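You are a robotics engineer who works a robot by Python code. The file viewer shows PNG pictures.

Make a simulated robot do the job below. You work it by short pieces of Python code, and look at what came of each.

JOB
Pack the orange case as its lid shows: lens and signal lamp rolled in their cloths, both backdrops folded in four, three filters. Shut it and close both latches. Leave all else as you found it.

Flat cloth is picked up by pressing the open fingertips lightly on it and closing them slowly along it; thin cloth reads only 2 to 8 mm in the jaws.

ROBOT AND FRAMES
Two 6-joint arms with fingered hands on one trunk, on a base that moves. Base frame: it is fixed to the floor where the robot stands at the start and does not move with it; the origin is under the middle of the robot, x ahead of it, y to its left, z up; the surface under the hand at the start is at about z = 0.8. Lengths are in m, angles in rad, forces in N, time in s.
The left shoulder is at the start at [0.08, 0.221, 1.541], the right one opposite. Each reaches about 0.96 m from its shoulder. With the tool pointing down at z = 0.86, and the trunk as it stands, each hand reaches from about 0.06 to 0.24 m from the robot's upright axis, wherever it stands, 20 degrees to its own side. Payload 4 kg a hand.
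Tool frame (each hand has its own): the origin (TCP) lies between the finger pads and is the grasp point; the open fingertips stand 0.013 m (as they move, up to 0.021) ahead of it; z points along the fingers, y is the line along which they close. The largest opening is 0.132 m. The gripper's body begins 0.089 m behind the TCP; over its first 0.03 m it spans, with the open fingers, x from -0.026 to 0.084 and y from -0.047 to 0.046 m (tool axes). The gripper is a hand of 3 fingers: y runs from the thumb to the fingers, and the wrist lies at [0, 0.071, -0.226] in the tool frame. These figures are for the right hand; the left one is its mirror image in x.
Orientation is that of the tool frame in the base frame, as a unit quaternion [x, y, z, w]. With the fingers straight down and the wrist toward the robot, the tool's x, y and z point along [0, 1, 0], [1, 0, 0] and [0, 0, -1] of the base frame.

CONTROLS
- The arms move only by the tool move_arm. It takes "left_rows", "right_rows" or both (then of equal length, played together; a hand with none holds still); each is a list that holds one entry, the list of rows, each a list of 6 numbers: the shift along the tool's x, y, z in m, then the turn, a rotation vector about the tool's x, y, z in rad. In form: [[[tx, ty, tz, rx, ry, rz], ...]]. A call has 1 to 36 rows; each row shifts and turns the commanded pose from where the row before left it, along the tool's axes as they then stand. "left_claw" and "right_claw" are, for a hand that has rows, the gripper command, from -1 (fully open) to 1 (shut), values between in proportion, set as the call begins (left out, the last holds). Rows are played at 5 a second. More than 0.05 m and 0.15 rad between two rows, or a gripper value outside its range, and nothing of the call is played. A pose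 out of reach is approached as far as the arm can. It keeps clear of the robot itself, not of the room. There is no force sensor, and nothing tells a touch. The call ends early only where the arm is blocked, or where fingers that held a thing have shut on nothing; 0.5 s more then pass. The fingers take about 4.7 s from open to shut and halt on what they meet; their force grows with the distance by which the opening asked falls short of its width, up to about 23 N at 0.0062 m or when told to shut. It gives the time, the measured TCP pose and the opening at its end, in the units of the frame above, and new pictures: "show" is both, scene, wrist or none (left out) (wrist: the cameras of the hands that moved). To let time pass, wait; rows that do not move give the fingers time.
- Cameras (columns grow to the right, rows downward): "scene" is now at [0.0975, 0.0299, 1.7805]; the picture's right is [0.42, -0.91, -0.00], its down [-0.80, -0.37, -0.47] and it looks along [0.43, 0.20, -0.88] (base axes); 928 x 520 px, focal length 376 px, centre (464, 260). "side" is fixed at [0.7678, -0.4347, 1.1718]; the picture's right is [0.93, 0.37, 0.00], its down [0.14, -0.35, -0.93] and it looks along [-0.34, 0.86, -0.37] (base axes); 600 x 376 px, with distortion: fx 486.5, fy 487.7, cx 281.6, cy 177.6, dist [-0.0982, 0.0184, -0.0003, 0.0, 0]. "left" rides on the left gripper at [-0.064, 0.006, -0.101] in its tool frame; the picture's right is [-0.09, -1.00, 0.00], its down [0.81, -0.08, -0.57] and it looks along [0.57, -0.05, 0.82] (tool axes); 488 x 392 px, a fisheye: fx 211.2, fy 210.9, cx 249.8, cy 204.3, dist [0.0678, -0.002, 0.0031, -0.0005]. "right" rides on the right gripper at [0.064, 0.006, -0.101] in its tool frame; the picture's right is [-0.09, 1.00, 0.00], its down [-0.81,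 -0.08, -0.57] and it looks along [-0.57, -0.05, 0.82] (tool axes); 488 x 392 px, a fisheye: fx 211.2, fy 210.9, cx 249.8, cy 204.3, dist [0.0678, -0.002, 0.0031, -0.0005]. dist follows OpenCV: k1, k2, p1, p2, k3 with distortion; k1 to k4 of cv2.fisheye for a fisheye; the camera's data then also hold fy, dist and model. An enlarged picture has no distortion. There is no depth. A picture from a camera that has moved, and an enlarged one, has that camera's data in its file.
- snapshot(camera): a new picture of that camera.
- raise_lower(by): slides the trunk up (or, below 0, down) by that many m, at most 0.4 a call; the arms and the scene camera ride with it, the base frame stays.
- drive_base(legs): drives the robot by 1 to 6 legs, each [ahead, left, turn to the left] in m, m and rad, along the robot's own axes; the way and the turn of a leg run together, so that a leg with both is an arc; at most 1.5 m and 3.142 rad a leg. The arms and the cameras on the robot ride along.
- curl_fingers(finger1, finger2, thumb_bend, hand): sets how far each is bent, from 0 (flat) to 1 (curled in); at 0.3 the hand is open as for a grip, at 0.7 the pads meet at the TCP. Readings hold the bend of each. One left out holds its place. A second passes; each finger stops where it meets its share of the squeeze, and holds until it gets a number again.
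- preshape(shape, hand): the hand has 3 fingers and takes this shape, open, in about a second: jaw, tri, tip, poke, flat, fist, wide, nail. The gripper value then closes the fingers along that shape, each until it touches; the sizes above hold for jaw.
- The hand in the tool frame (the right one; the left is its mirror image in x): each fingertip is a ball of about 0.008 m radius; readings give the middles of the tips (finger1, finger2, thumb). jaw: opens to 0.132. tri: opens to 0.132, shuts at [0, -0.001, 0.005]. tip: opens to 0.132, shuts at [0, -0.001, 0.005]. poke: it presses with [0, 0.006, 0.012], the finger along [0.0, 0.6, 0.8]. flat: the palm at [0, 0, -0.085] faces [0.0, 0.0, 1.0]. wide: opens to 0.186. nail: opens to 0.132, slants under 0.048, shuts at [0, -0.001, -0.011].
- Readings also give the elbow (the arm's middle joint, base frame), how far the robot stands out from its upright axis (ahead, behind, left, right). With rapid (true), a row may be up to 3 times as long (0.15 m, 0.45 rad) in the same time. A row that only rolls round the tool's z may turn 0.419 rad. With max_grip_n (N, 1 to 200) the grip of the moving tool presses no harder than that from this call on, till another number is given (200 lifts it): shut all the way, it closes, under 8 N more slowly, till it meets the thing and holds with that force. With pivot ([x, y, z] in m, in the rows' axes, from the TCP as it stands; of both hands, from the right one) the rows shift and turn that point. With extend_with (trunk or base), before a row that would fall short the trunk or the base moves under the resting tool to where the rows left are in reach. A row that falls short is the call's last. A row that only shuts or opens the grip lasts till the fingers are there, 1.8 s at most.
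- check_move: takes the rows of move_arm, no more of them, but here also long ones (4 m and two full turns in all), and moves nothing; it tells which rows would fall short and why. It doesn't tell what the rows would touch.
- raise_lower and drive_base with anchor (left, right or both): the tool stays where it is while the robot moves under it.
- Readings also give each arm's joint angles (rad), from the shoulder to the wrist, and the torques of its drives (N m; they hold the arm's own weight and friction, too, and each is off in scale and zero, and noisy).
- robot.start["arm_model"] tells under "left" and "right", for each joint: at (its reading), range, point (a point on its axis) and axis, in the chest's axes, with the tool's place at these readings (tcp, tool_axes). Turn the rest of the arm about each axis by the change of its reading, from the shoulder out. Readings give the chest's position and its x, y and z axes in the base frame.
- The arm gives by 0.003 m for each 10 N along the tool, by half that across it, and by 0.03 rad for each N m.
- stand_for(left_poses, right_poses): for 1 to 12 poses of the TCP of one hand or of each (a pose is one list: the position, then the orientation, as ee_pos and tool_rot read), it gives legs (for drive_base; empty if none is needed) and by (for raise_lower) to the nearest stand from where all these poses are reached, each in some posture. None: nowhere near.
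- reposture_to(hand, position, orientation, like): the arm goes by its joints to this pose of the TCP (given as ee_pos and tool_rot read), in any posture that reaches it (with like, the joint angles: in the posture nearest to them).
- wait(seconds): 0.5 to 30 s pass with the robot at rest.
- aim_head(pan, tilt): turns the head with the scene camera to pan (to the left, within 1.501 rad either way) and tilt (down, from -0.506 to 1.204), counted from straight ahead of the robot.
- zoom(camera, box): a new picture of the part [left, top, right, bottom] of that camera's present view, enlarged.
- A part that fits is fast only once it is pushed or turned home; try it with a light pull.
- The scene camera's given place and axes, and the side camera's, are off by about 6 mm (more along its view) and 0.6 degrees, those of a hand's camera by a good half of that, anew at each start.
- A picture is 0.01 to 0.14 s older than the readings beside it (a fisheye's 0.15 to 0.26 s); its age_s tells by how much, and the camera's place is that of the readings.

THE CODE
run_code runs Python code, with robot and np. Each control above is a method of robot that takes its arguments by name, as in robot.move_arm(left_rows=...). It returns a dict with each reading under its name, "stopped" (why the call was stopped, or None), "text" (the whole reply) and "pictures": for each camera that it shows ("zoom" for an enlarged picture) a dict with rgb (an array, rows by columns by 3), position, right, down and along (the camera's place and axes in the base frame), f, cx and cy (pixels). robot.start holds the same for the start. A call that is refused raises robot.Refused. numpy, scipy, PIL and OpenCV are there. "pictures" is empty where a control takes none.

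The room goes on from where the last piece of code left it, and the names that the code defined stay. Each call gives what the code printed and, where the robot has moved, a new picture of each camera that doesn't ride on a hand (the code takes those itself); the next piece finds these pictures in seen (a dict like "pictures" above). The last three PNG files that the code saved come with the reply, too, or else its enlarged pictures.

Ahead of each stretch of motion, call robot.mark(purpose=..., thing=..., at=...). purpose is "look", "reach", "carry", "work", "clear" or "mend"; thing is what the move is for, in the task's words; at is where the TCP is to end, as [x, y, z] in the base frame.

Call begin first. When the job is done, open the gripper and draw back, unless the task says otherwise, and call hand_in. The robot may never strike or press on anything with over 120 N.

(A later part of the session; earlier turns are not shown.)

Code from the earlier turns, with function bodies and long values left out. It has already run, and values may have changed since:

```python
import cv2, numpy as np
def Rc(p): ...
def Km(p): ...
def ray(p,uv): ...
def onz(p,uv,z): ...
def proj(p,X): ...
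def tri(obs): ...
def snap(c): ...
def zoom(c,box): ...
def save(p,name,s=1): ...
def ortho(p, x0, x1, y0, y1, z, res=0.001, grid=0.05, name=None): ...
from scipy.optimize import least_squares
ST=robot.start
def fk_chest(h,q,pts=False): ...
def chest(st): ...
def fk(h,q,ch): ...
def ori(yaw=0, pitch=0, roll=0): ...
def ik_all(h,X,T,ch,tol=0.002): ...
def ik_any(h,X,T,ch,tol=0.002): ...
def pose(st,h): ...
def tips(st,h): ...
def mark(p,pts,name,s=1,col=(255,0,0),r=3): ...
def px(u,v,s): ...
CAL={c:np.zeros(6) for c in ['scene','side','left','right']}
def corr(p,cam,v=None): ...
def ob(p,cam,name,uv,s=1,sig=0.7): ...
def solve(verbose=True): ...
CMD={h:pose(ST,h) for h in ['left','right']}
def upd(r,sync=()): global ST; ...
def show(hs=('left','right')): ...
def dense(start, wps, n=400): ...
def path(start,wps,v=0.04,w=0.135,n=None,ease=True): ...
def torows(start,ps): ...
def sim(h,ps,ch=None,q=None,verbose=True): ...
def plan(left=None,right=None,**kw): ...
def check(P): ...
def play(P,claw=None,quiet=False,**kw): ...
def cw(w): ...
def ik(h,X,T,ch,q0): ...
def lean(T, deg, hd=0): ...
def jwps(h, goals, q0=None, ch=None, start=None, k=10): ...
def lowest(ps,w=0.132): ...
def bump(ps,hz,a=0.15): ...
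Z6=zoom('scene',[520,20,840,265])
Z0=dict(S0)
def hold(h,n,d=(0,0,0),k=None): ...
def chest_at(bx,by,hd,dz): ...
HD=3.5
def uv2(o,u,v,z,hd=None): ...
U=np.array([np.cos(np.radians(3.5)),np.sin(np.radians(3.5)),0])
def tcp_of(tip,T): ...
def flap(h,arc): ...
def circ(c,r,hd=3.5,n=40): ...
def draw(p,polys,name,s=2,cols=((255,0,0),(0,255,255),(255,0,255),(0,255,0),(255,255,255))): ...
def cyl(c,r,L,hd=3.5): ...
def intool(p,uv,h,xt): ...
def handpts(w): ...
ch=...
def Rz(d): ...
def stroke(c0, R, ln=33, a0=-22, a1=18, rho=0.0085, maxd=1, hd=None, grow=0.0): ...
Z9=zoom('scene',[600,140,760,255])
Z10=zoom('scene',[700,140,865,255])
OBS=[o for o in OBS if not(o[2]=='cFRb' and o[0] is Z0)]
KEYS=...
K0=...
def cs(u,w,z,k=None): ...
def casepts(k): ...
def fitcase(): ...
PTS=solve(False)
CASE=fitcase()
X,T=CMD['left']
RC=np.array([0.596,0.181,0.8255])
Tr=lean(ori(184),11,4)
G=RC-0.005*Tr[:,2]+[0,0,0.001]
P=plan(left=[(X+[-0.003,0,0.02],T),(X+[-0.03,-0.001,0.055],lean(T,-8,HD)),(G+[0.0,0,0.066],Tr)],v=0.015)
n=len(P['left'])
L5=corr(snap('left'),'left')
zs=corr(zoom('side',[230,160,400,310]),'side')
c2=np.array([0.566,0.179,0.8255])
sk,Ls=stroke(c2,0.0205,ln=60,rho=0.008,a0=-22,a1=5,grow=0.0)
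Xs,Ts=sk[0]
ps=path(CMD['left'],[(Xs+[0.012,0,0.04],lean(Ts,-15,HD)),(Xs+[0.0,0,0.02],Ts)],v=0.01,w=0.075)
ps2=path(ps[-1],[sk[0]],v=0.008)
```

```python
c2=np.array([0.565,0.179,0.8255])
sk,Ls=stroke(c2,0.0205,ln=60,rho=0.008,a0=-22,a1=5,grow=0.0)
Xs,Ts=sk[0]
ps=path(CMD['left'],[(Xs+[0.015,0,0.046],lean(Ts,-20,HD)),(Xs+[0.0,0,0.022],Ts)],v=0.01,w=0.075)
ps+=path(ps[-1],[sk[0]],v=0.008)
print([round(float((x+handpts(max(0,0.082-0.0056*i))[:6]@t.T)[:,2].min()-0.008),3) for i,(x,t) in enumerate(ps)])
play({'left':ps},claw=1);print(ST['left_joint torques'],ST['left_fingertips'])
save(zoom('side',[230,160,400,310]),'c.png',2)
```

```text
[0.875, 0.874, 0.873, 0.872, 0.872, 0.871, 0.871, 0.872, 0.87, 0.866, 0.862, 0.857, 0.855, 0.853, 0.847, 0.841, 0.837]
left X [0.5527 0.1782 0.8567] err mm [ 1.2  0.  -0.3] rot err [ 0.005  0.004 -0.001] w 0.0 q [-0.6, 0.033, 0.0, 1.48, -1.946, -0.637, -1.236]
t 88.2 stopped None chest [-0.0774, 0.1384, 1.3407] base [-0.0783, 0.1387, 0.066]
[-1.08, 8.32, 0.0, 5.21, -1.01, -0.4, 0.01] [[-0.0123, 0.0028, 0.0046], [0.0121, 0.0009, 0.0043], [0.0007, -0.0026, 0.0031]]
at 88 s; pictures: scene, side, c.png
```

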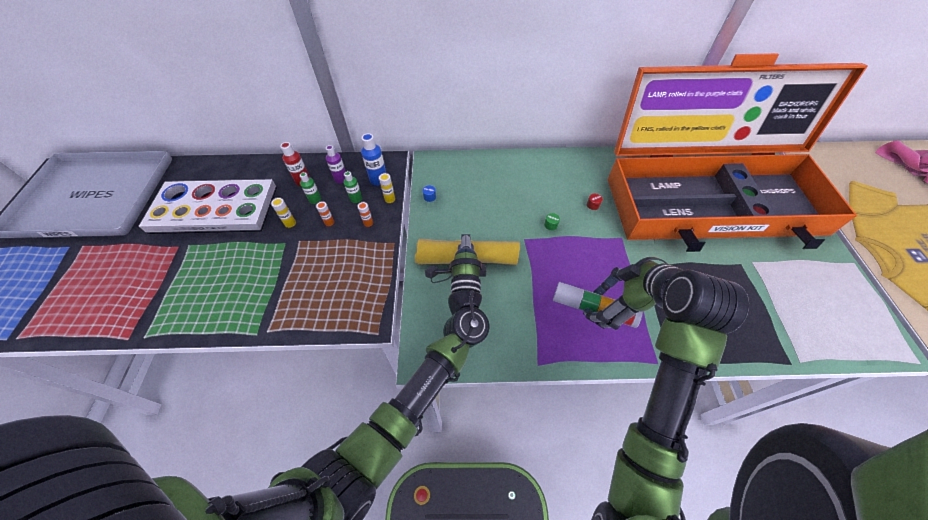

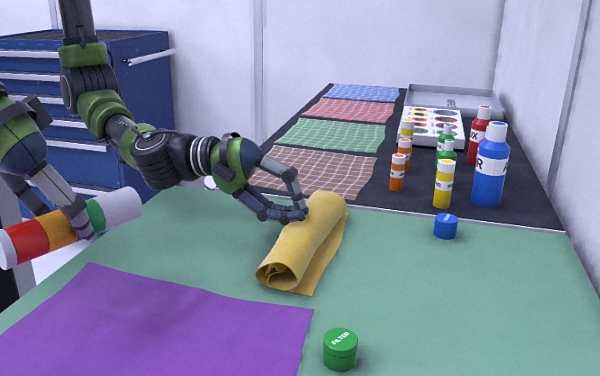

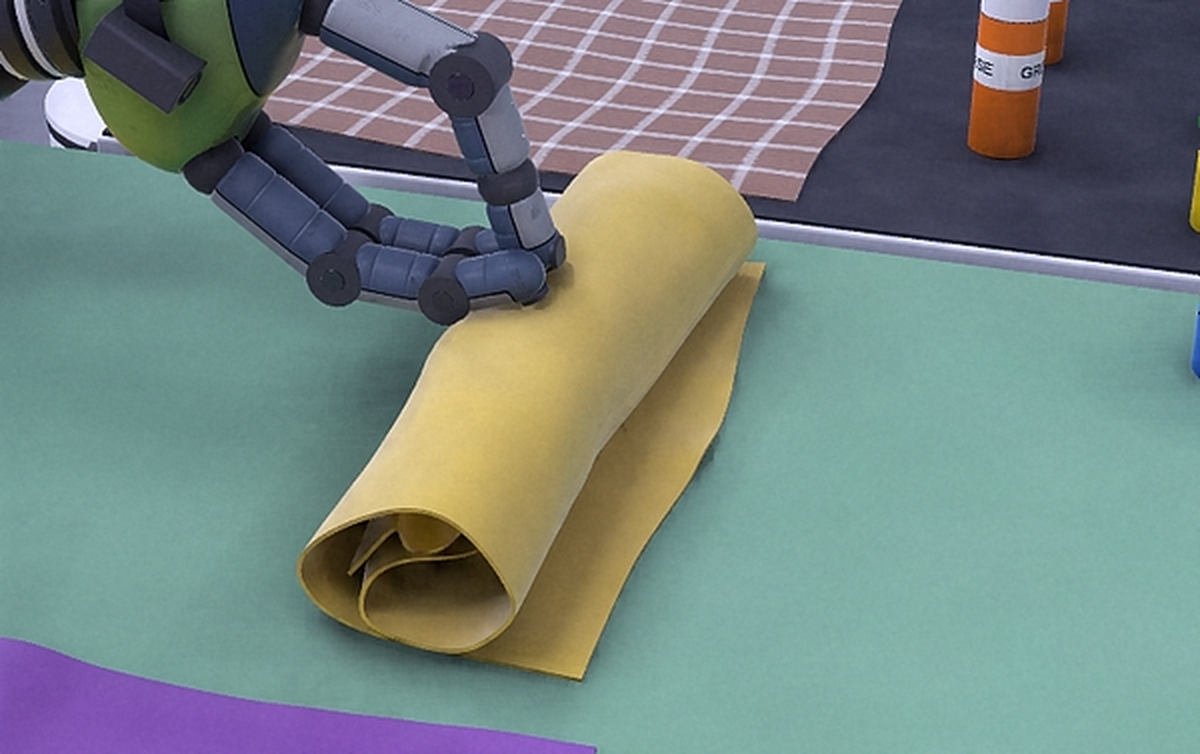

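```python
sk,Ls=stroke(c2,0.0193,ln=60,rho=0.008,a0=-22,a1=5,grow=0.001)
ps=sk[:-1]+[((sk[-2][0]+sk[-1][0])/2,Ts),sk[-1]]
robot.mark(purpose='work',thing='lens rolled in the yellow cloth',at=list(sk[-1][0]))
play({'left':ps});print(ST['left_joint torques'],ST['left_fingertips'])
zs=corr(zoom('side',[250,160,420,310]),'side');draw(zs,[cyl(c2+U*Ls,0.025,0.147,4)],'c.png',2);save(snap('left'),'a.png',2)
```

```text
left X [0.6914 0.1857 0.8632] err mm [ 2.  -0.9  1.9] rot err [ 0.004  0.012 -0.001] w 0.0 q [-0.447, 0.396, 0.0, 1.018, -2.189, -0.546, -0.958]
t 92.1 stopped None chest [-0.0778, 0.138, 1.3408] base [-0.0783, 0.1387, 0.066]
[1.27, 8.12, -0.01, 2.66, 0.11, 0.08, 0.01] [[-0.0122, 0.0004, 0.0032], [0.0121, 0.0009, 0.0043], [0.0007, -0.0026, 0.0031]]
at 93 s; pictures: scene, side, c.png, a.png
```

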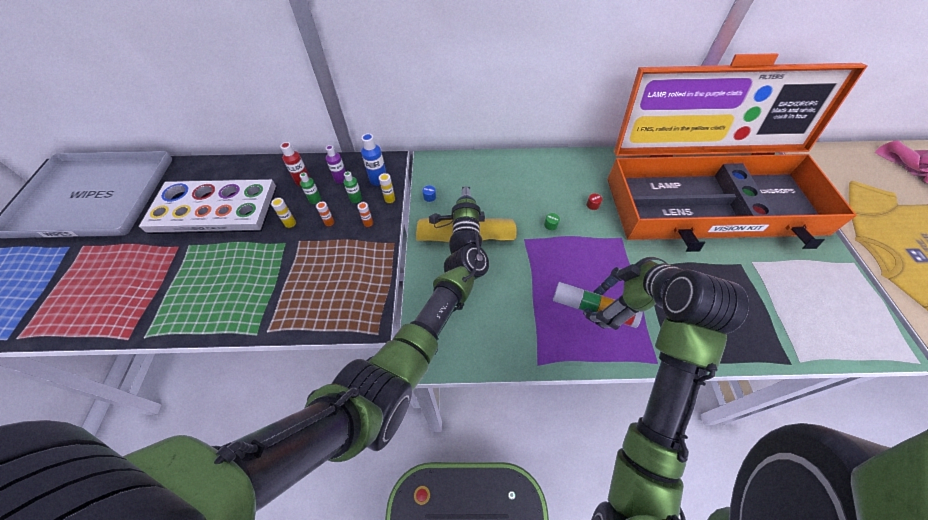

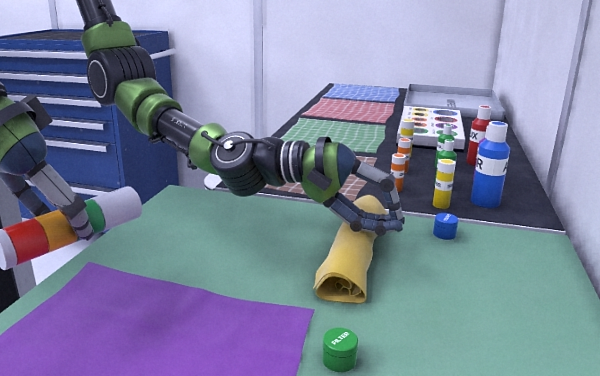

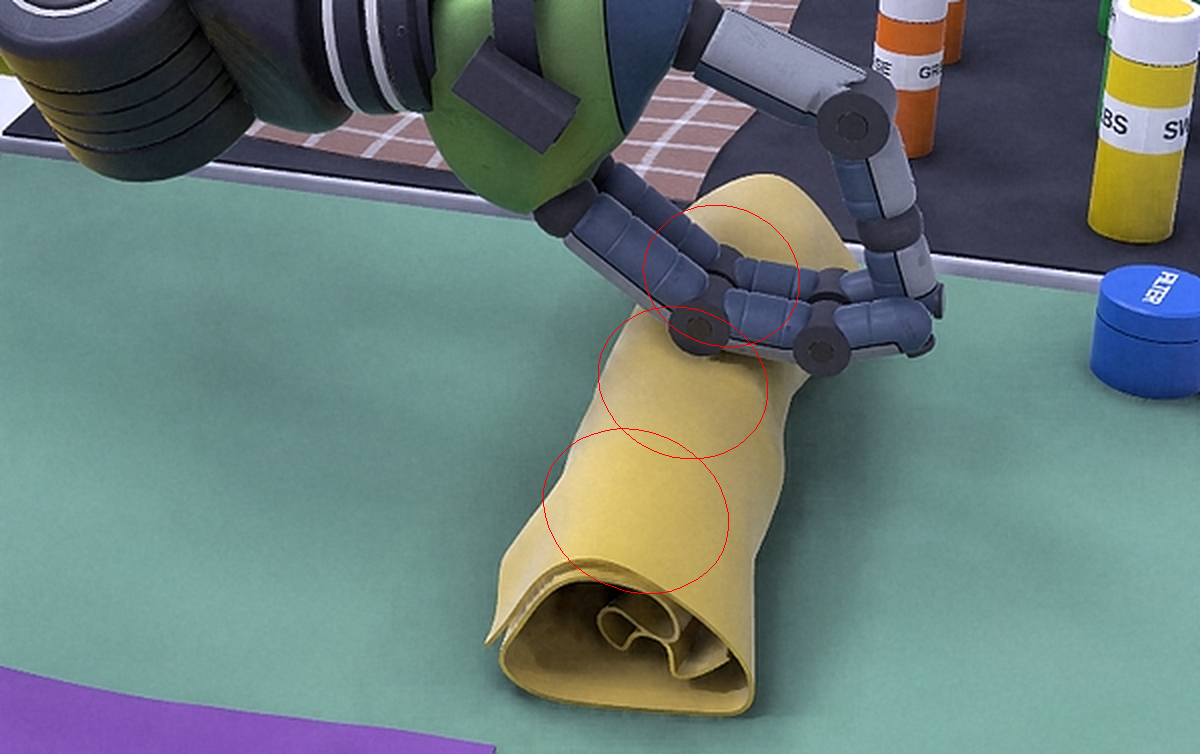

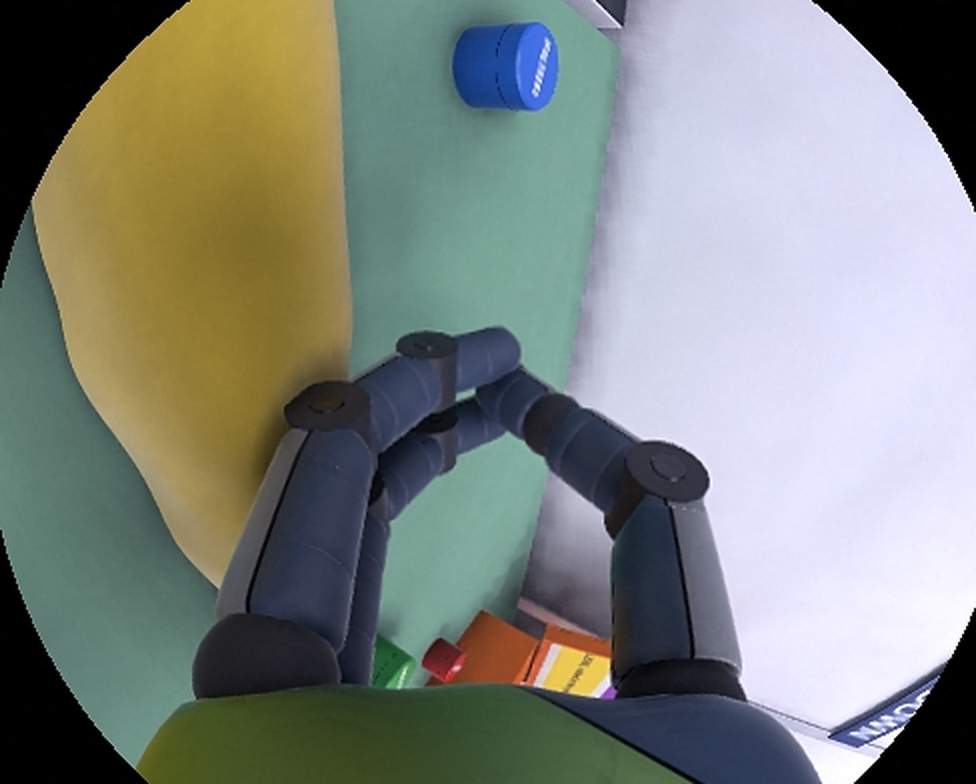

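```python
X,T=CMD['left']
RC=np.array([0.640,0.184,0.8255]);Tr=lean(ori(184),4,4)
G=RC-0.005*Tr[:,2]+[0,0,0.001]
ps=[(X+[0,0,d],T) for d in (0.002,0.005,0.012)]
robot.mark(purpose='reach',thing='lens rolled in the yellow cloth',at=list(G))
play({'left':ps},quiet=True)
ps=path(CMD['left'],[(X+[-0.02,-0.001,0.035],lean(T,-22,HD)),(G+[0.0,0,0.062],Tr)],v=0.015,w=0.075)
print(len(ps),[round(float((x+handpts(min(0.085,0.0056*i))[:6]@t.T)[:,2].min()-0.008),3) for i,(x,t) in enumerate(ps)])
play({'left':ps},claw=cw(0.085))
L5=corr(snap('left'),'left');draw(L5,[cyl(RC,0.025,0.147,4)],'a.png')
zs=corr(zoom('side',[250,160,420,310]),'side');draw(zs,[cyl(RC,0.025,0.147,4)],'c.png',2)
ortho(L5,0.55,0.73,0.0,0.34,0.8255,0.0005,name='b.png');
```

```text
15 [0.858, 0.863, 0.866, 0.869, 0.871, 0.871, 0.87, 0.87, 0.87, 0.871, 0.872, 0.873, 0.875, 0.876, 0.877]
left X [0.641  0.1832 0.8928] err mm [ 1.3 -0.8 -0.7] rot err [0.    0.002 0.002] w 0.0856 q [-0.382, 0.646, 0.0, 1.183, -0.3, -1.117, -2.719]
t 97.5 stopped None chest [-0.0763, 0.1383, 1.3407] base [-0.0783, 0.1387, 0.066]
at 97 s; pictures: scene, side, a.png, c.png, b.png
```

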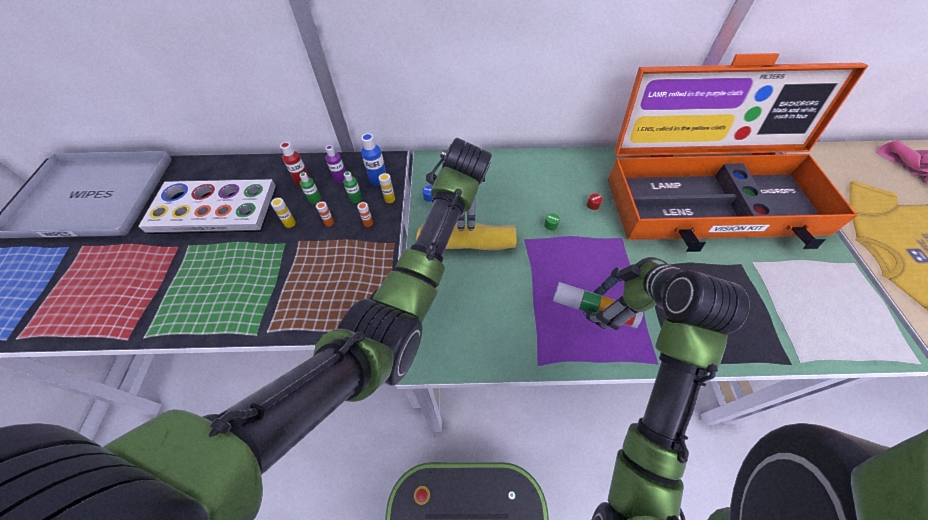

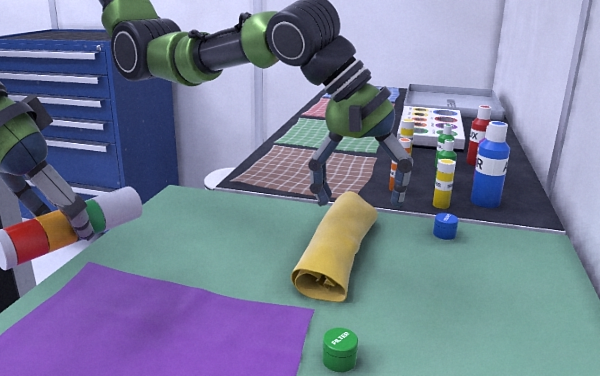

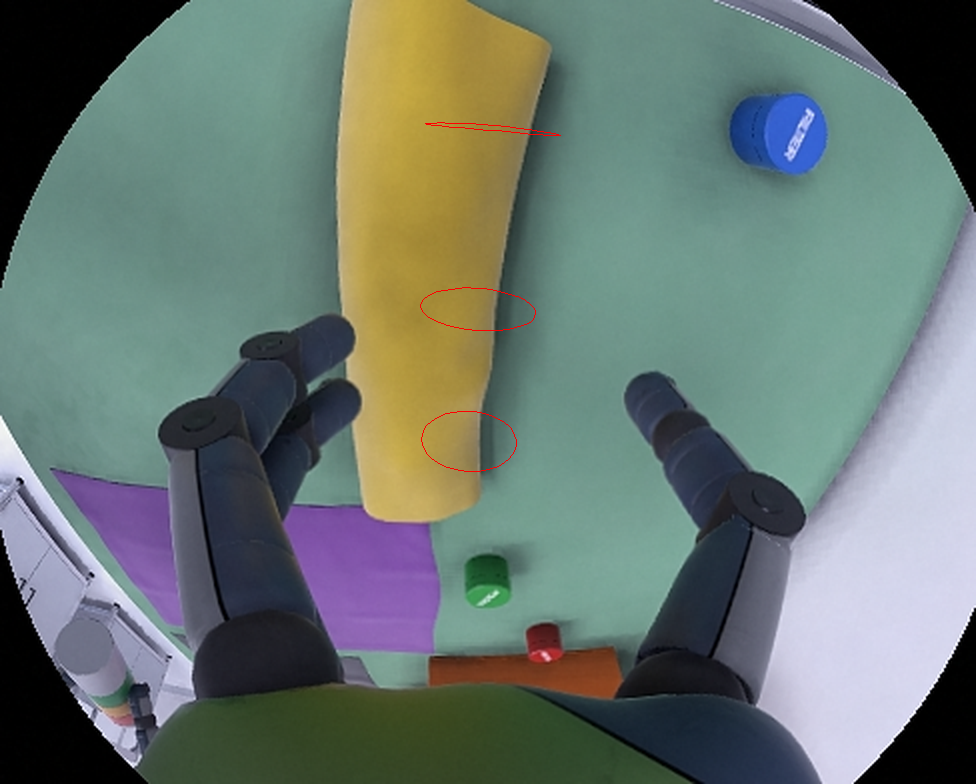

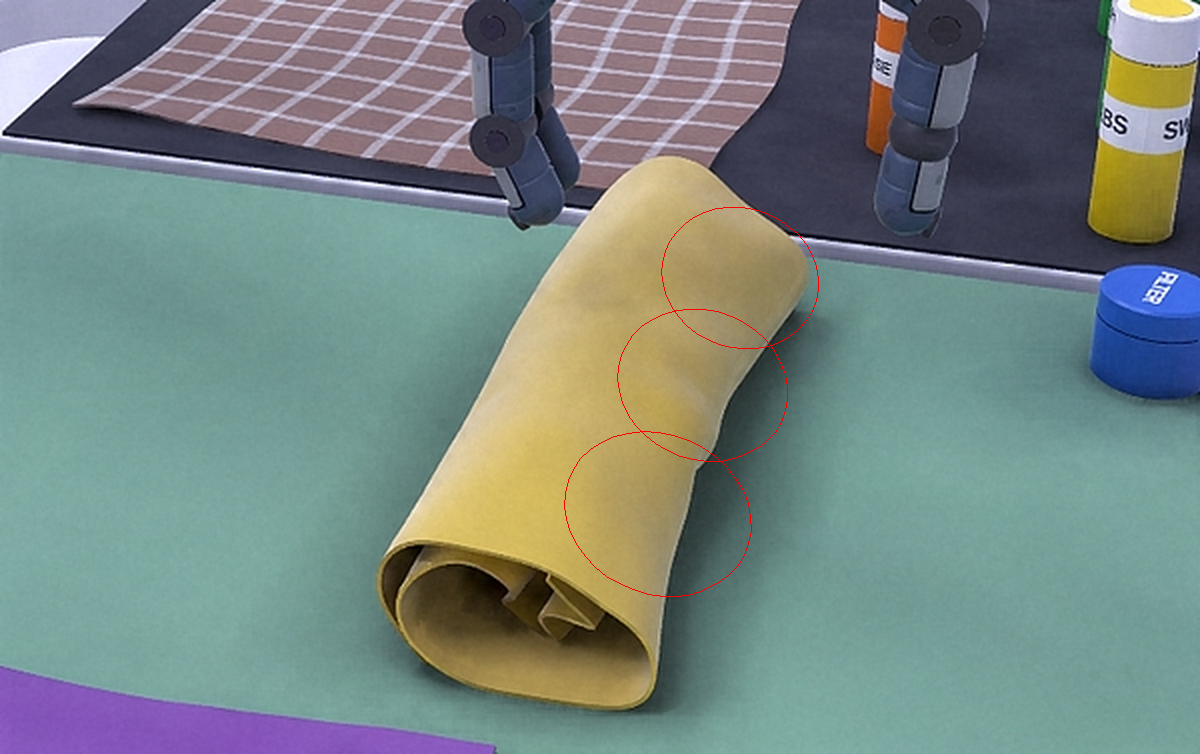

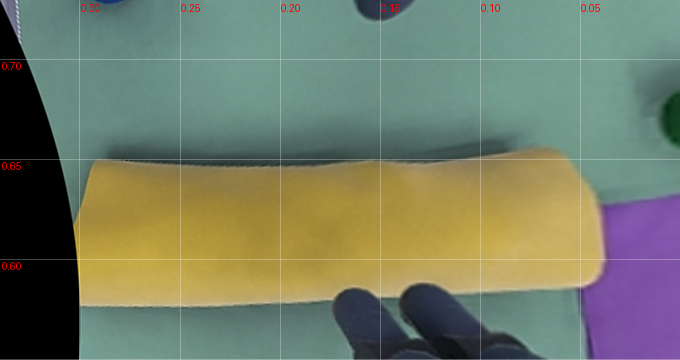

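```python
RC=np.array([0.613,0.182,0.8255]);Tr=lean(ori(183.5),8,3.5)
G=RC-0.005*Tr[:,2]+[0,0,0.0]
play(plan(left=[(G+[-0.002,0,0.04],Tr),(G,Tr)],v=0.018),quiet=True)
play({'left':hold('left',9)},claw=1,max_grip_n=15)
print(ST['left_fingertips'])
save(snap('left'),'a.png',2);save(zoom('side',[250,160,420,310]),'c.png',2)
```

```text
left X [0.6133 0.1816 0.8291] err mm [ 1.  -0.4 -1.4] rot err [0.004 0.004 0.004] w 0.0436 q [-0.41, 0.501, 0.0, 1.223, -0.372, -0.965, -2.641]
t 103.0 stopped None chest [-0.0763, 0.1383, 1.3407] base [-0.0783, 0.1387, 0.066]
[[-0.012, 0.0307, 0.0054], [0.0122, 0.0309, 0.0061], [-0.0003, -0.0295, 0.0047]]
at 103 s; pictures: scene, side, a.png, c.png
```

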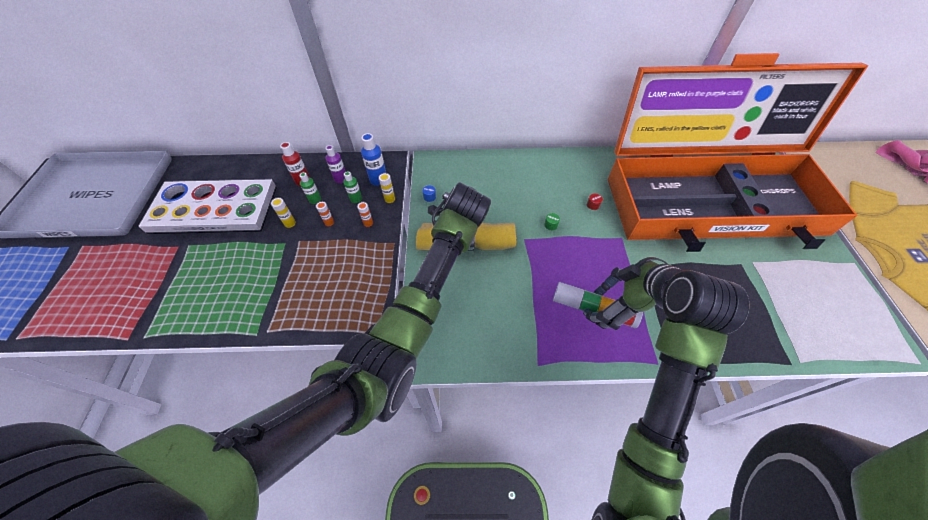

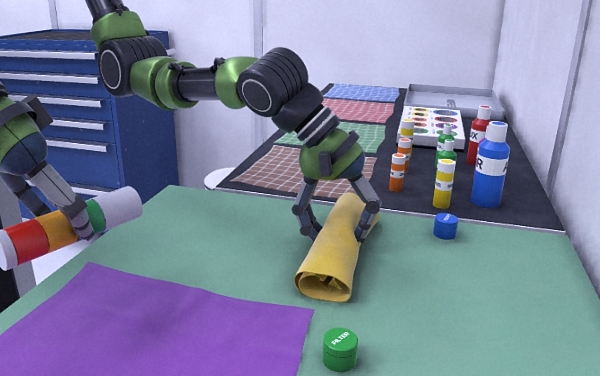

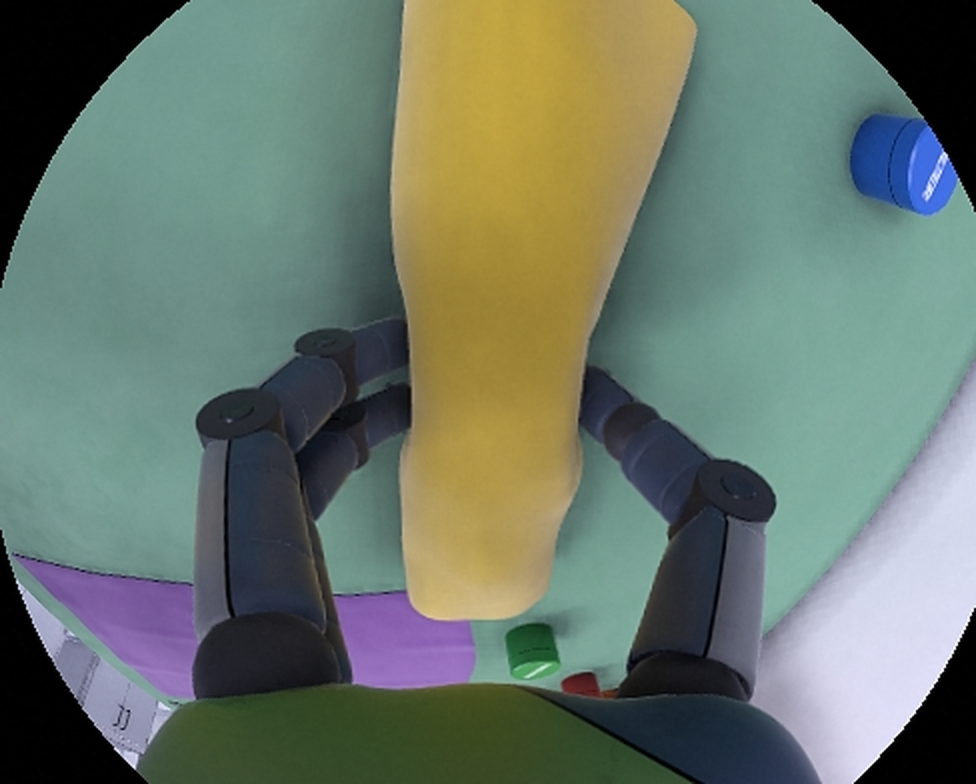

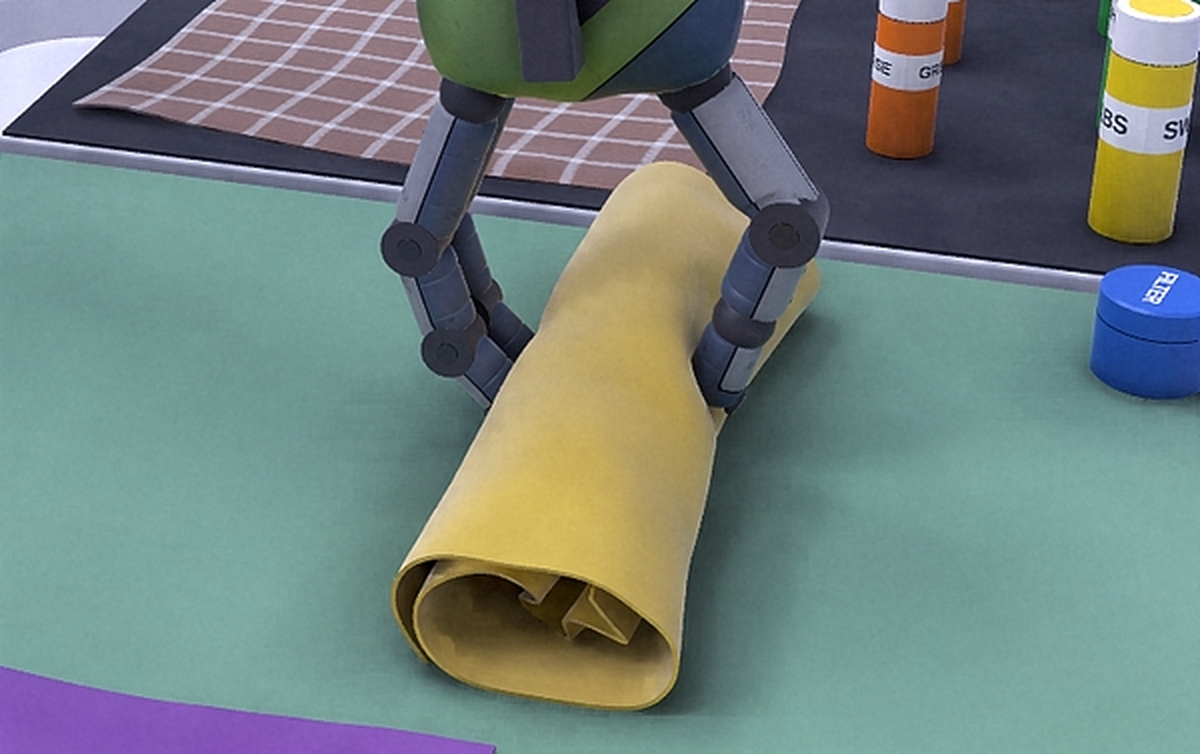

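```python
Tc=lean(ori(183.5),0,3.5)
CP=cs(0.06,0.155,0.84)
robot.mark(purpose='carry',thing='lens rolled in the yellow cloth',at=list(CP))
play(plan(left=[(G+[0,0,0.03],Tr),([0.60,0.181,0.95],Tc)],v=0.025))
save(snap('left'),'a.png',2);save(zoom('side',[220,70,420,260]),'c.png',2)
ch=chest_at(0.03,-0.41,4.75,-0.2)
for z,ln in [(0.93,0),(0.84,-8)]:
    print(ik('left',cs(0.06,0.155,z),lean(ori(184.75),ln,4.75),ch,ST['left_joint angles']))
```

```text
STOPPED stopped in row 5 (left hand): the held thing left the tool; the commanded pose is now the measured one
left X [0.6064 0.1806 0.9262] err mm [  6.4  -0.4 -23.8] rot err [ 0.005 -0.038  0.003] w 0.0144 q [-0.401, 0.592, 0.0, 1.382, -0.281, -1.288, -2.758]
t 104.8 stopped stopped in row 5 (left hand): the held thing left the tool; the commanded pose is now the measured one chest [-0.0764, 0.1382, 1.3407] base [-0.0783, 0.1387, 0.066]
Traceback (most recent call last):
  File "code51", line 5, in <module>
    play(plan(left=[(G+[0,0,0.03],Tr),([0.60,0.181,0.95],Tc)],v=0.025))
    ~~~~^^^^^^^^^^^^^^^^^^^^^^^^^^^^^^^^^^^^^^^^^^^^^^^^^^^^^^^^^^^^^^^
  File "code10", line 68, in play
    print('STOPPED',r['stopped']);show(list(P));raise RuntimeError('stopped')
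                                                ^^^^^^^^^^^^^^^^^^^^^^^^^^^^^
RuntimeError: stopped
at 105 s; pictures: scene, side
```

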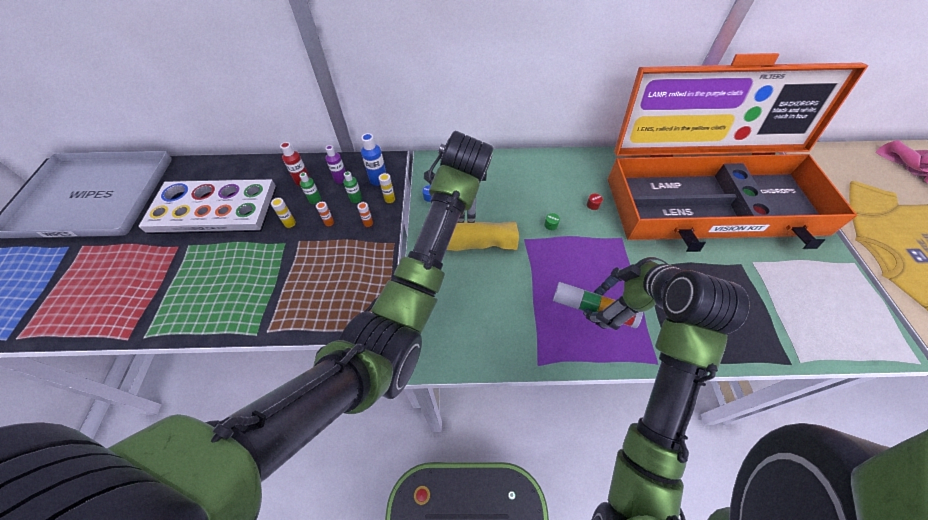

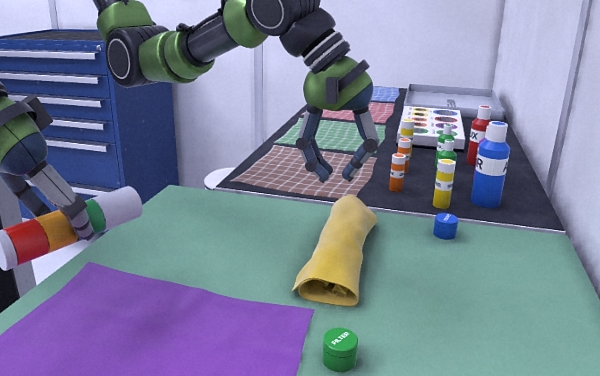

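```python
CMD['left']=pose(ST,'left')
L5=corr(snap('left'),'left');save(L5,'a.png',2)
zs=corr(zoom('side',[250,160,420,320]),'side');draw(zs,[cyl([0.622,0.182,0.8245],0.025,0.147,4)],'c.png',2)
ortho(L5,0.55,0.73,0.0,0.34,0.8255,0.0005,name='b.png');
```

```text
at 105 s; pictures: a.png, c.png, b.png
```

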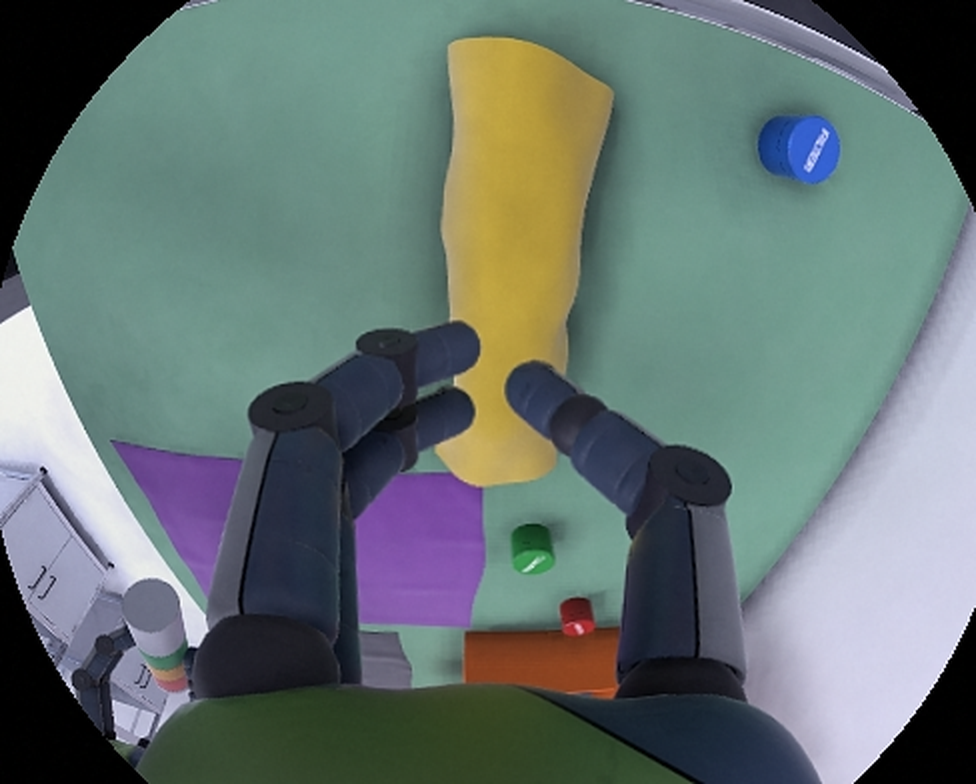

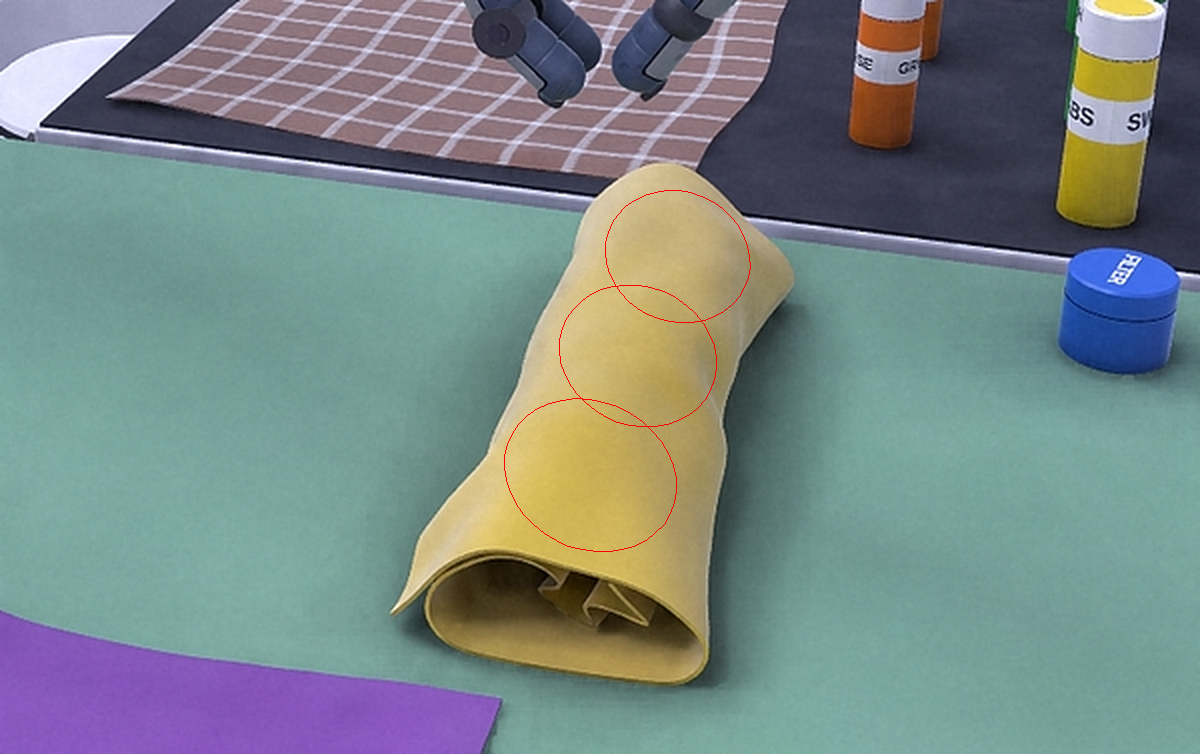

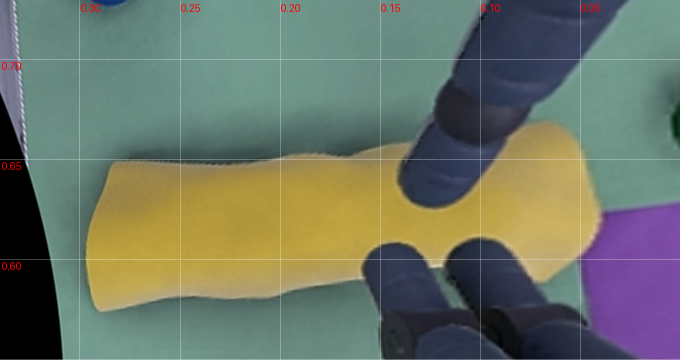

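```python
Tr=lean(ori(185),2,5);G=np.array([0.619,0.177,0.819])
robot.mark(purpose='mend',thing='lens rolled in the yellow cloth',at=list(G))
ps=path(CMD['left'],[(G+[0,0,0.06],Tr)],n=11);ps+=path(ps[-1],[(G,Tr)],v=0.015)
play({'left':ps},claw=cw(0.086),quiet=True)
save(zoom('side',[250,160,420,320]),'b.png',1.5)
play({'left':hold('left',9)},claw=1,max_grip_n=20)
print(ST['left_fingertips'])
save(snap('left'),'a.png',2);save(zoom('side',[250,160,420,320]),'c.png',1.5)
```

```text
left X [0.6198 0.1771 0.8181] err mm [ 0.8  0.1 -0.9] rot err [-0.003  0.002  0.003] w 0.0408 q [-0.4, 0.595, 0.0, 1.063, -0.333, -0.995, -2.627]
t 113.2 stopped None chest [-0.076, 0.1382, 1.3407] base [-0.0783, 0.1387, 0.066]
[[-0.0118, 0.0291, 0.0053], [0.0119, 0.028, 0.0042], [-0.0007, -0.0285, 0.0034]]
at 114 s; pictures: scene, side, b.png, a.png, c.png
```

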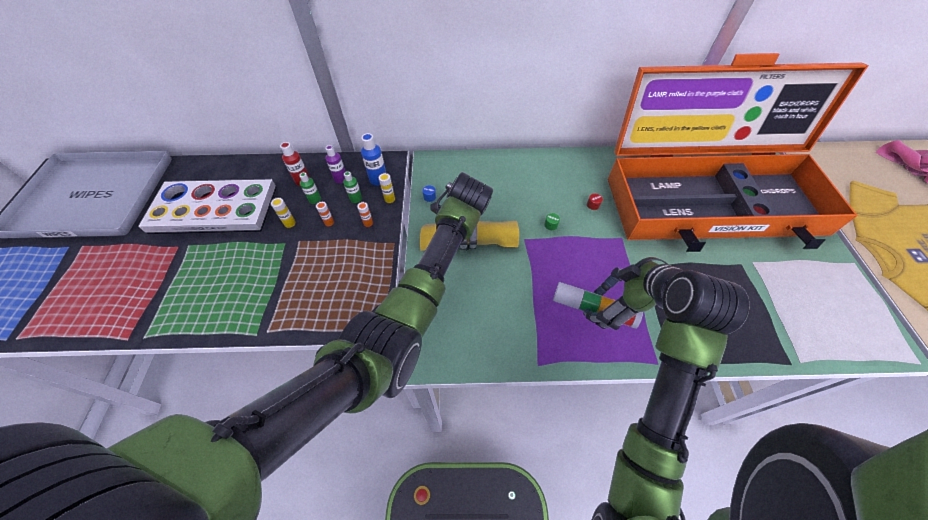

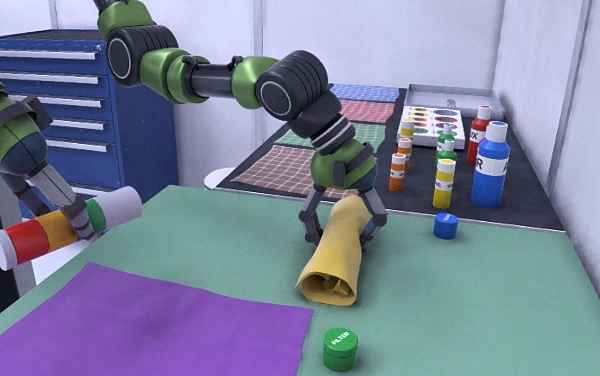

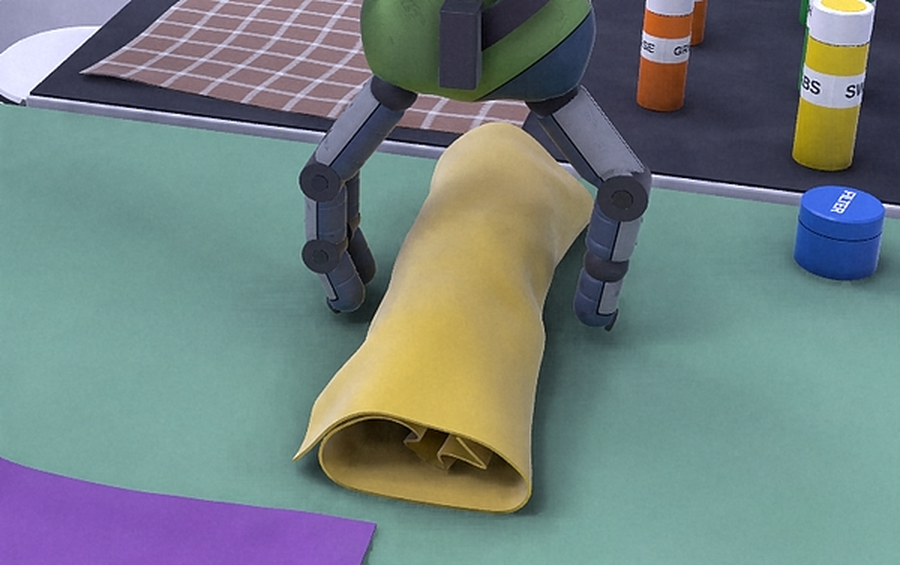

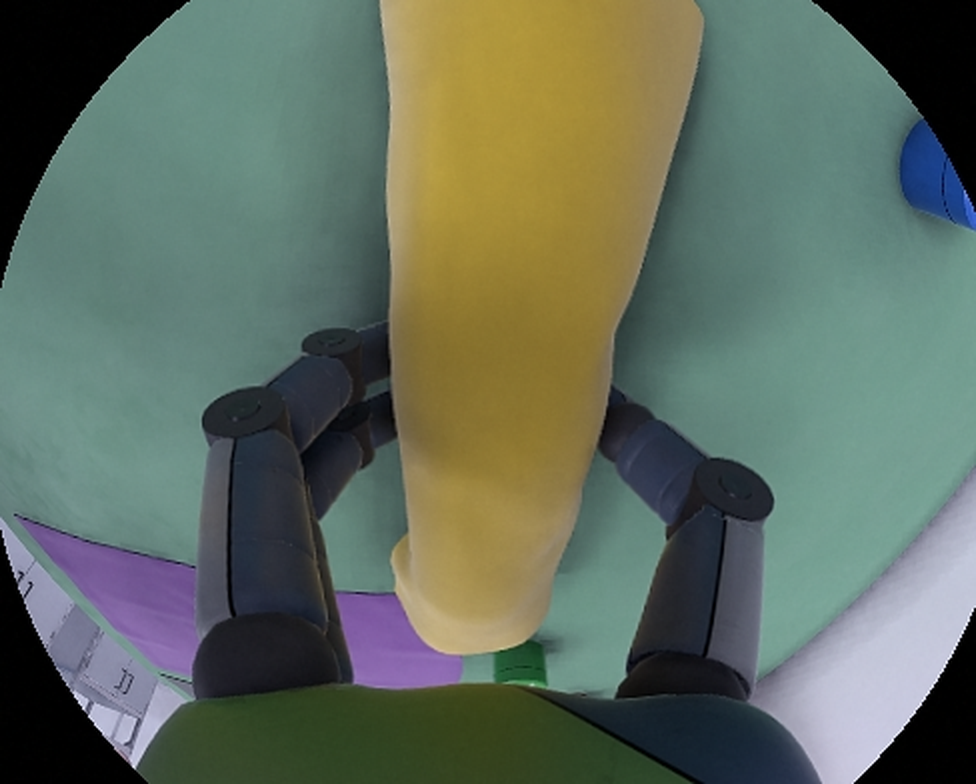

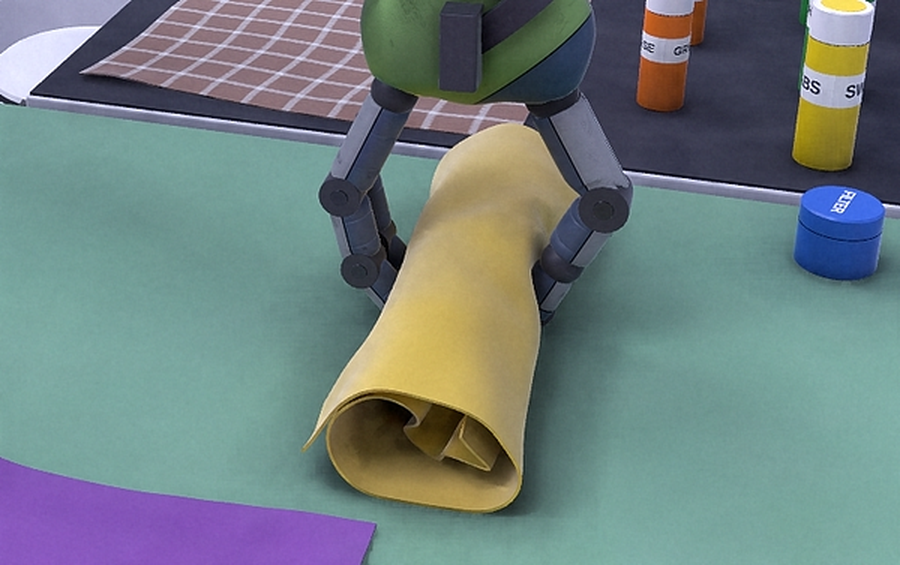

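```python
robot.mark(purpose='carry',thing='lens rolled in the yellow cloth',at=list(CP))
play({'left':[(G+[0,0,d],Tr) for d in (0.003,0.009,0.017,0.026,0.033)]})
save(snap('left'),'a.png',2);save(zoom('side',[250,140,420,310]),'c.png',1.5)
```

```text
left X [0.6199 0.1764 0.8506] err mm [ 0.9 -0.6 -1.4] rot err [-0.003  0.002  0.003] w 0.0404 q [-0.4, 0.597, 0.0, 1.154, -0.318, -1.082, -2.66]
t 115.1 stopped None chest [-0.0759, 0.1383, 1.3407] base [-0.0783, 0.1387, 0.066]
at 115 s; pictures: scene, side, a.png, c.png
```

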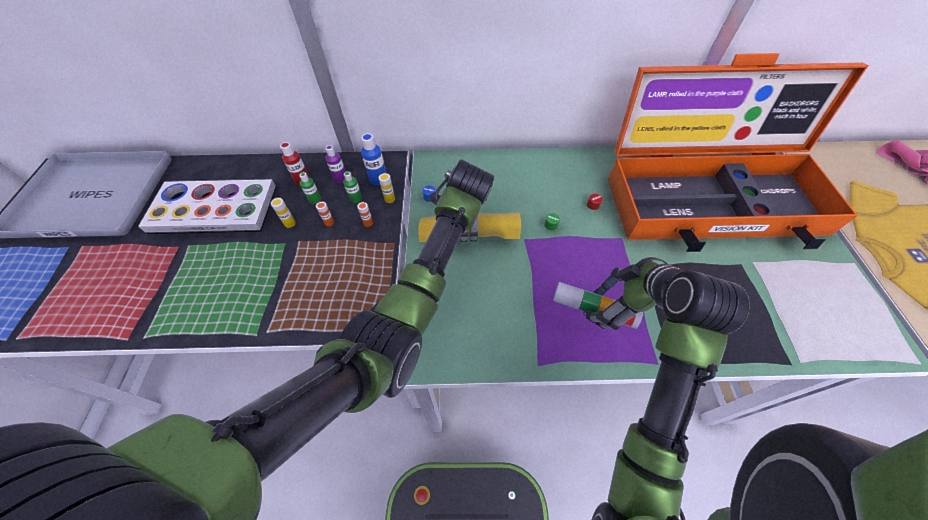

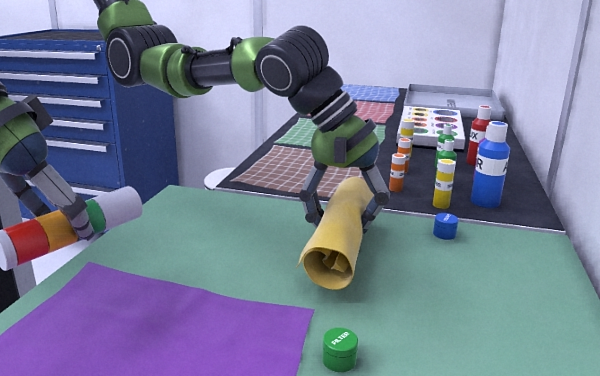

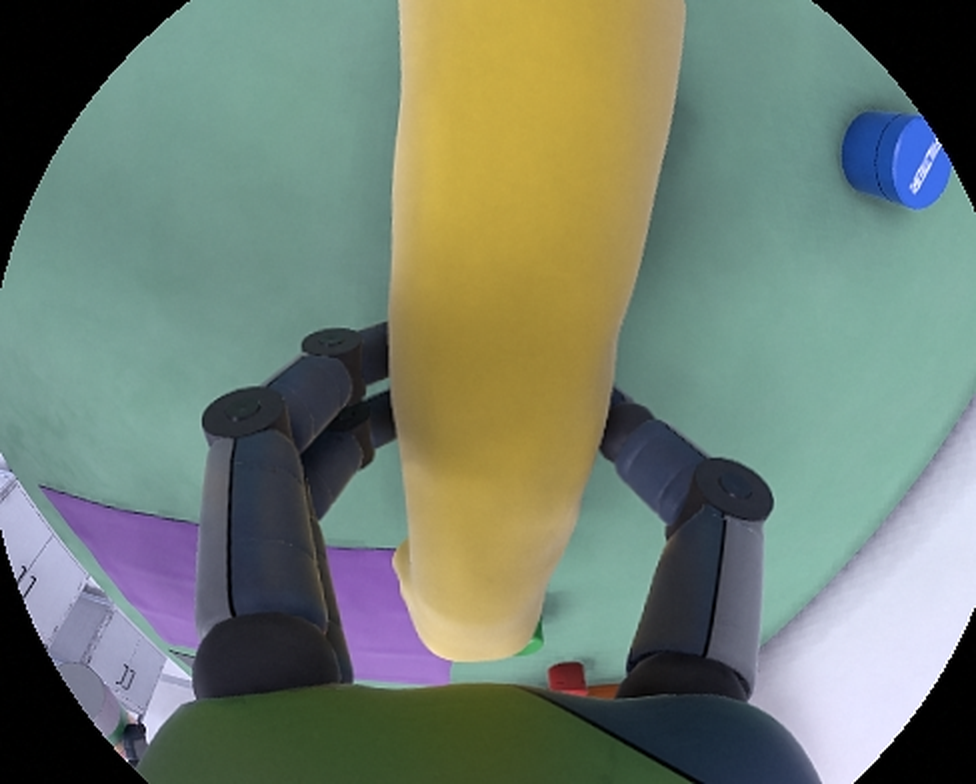

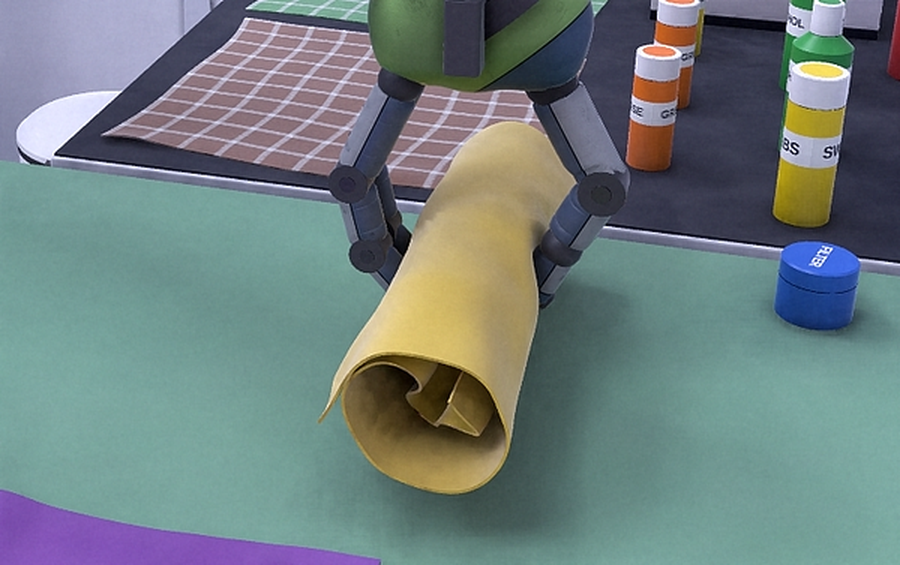

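```python
def drive_to(x,y,hd,**kw):
    bx,by,th=ST['robot x, y, heading'];dth=np.radians(hd)-th;a=th+dth/2
    d=np.array([x-bx,y-by]);leg=[float(d@[np.cos(a),np.sin(a)]),float(d@[-np.sin(a),np.cos(a)]),float(dth)]
    r=upd(robot.drive_base(legs=[leg],**kw),sync=('left','right'));show();return r
play(plan(left=[([0.605,0.17,0.935],ori(184))],v=0.025),quiet=True)
r=drive_to(0.025,-0.41,4.75)
save(snap('left'),'a.png',2);Z11=zoom('scene',[360,60,760,290]);save(Z11,'b.png',2)
```

```text
left X [ 0.7098 -0.3713  0.9343] err mm [0. 0. 0.] rot err [0. 0. 0.] w 0.0396 q [-0.414, 0.63, 0.0, 1.353, -0.276, -1.333, -2.742]
right X [ 0.493  -0.6336  0.9286] err mm [0. 0. 0.] rot err [0. 0. 0.] w 0.0352 q [0.351, -0.159, 0.0, 2.356, 0.314, -1.442, -2.862]
t 141.0 stopped None chest [0.0298, -0.4218, 1.3407] base [0.029, -0.4209, 0.089]
at 142 s; pictures: scene, side, a.png, b.png
```

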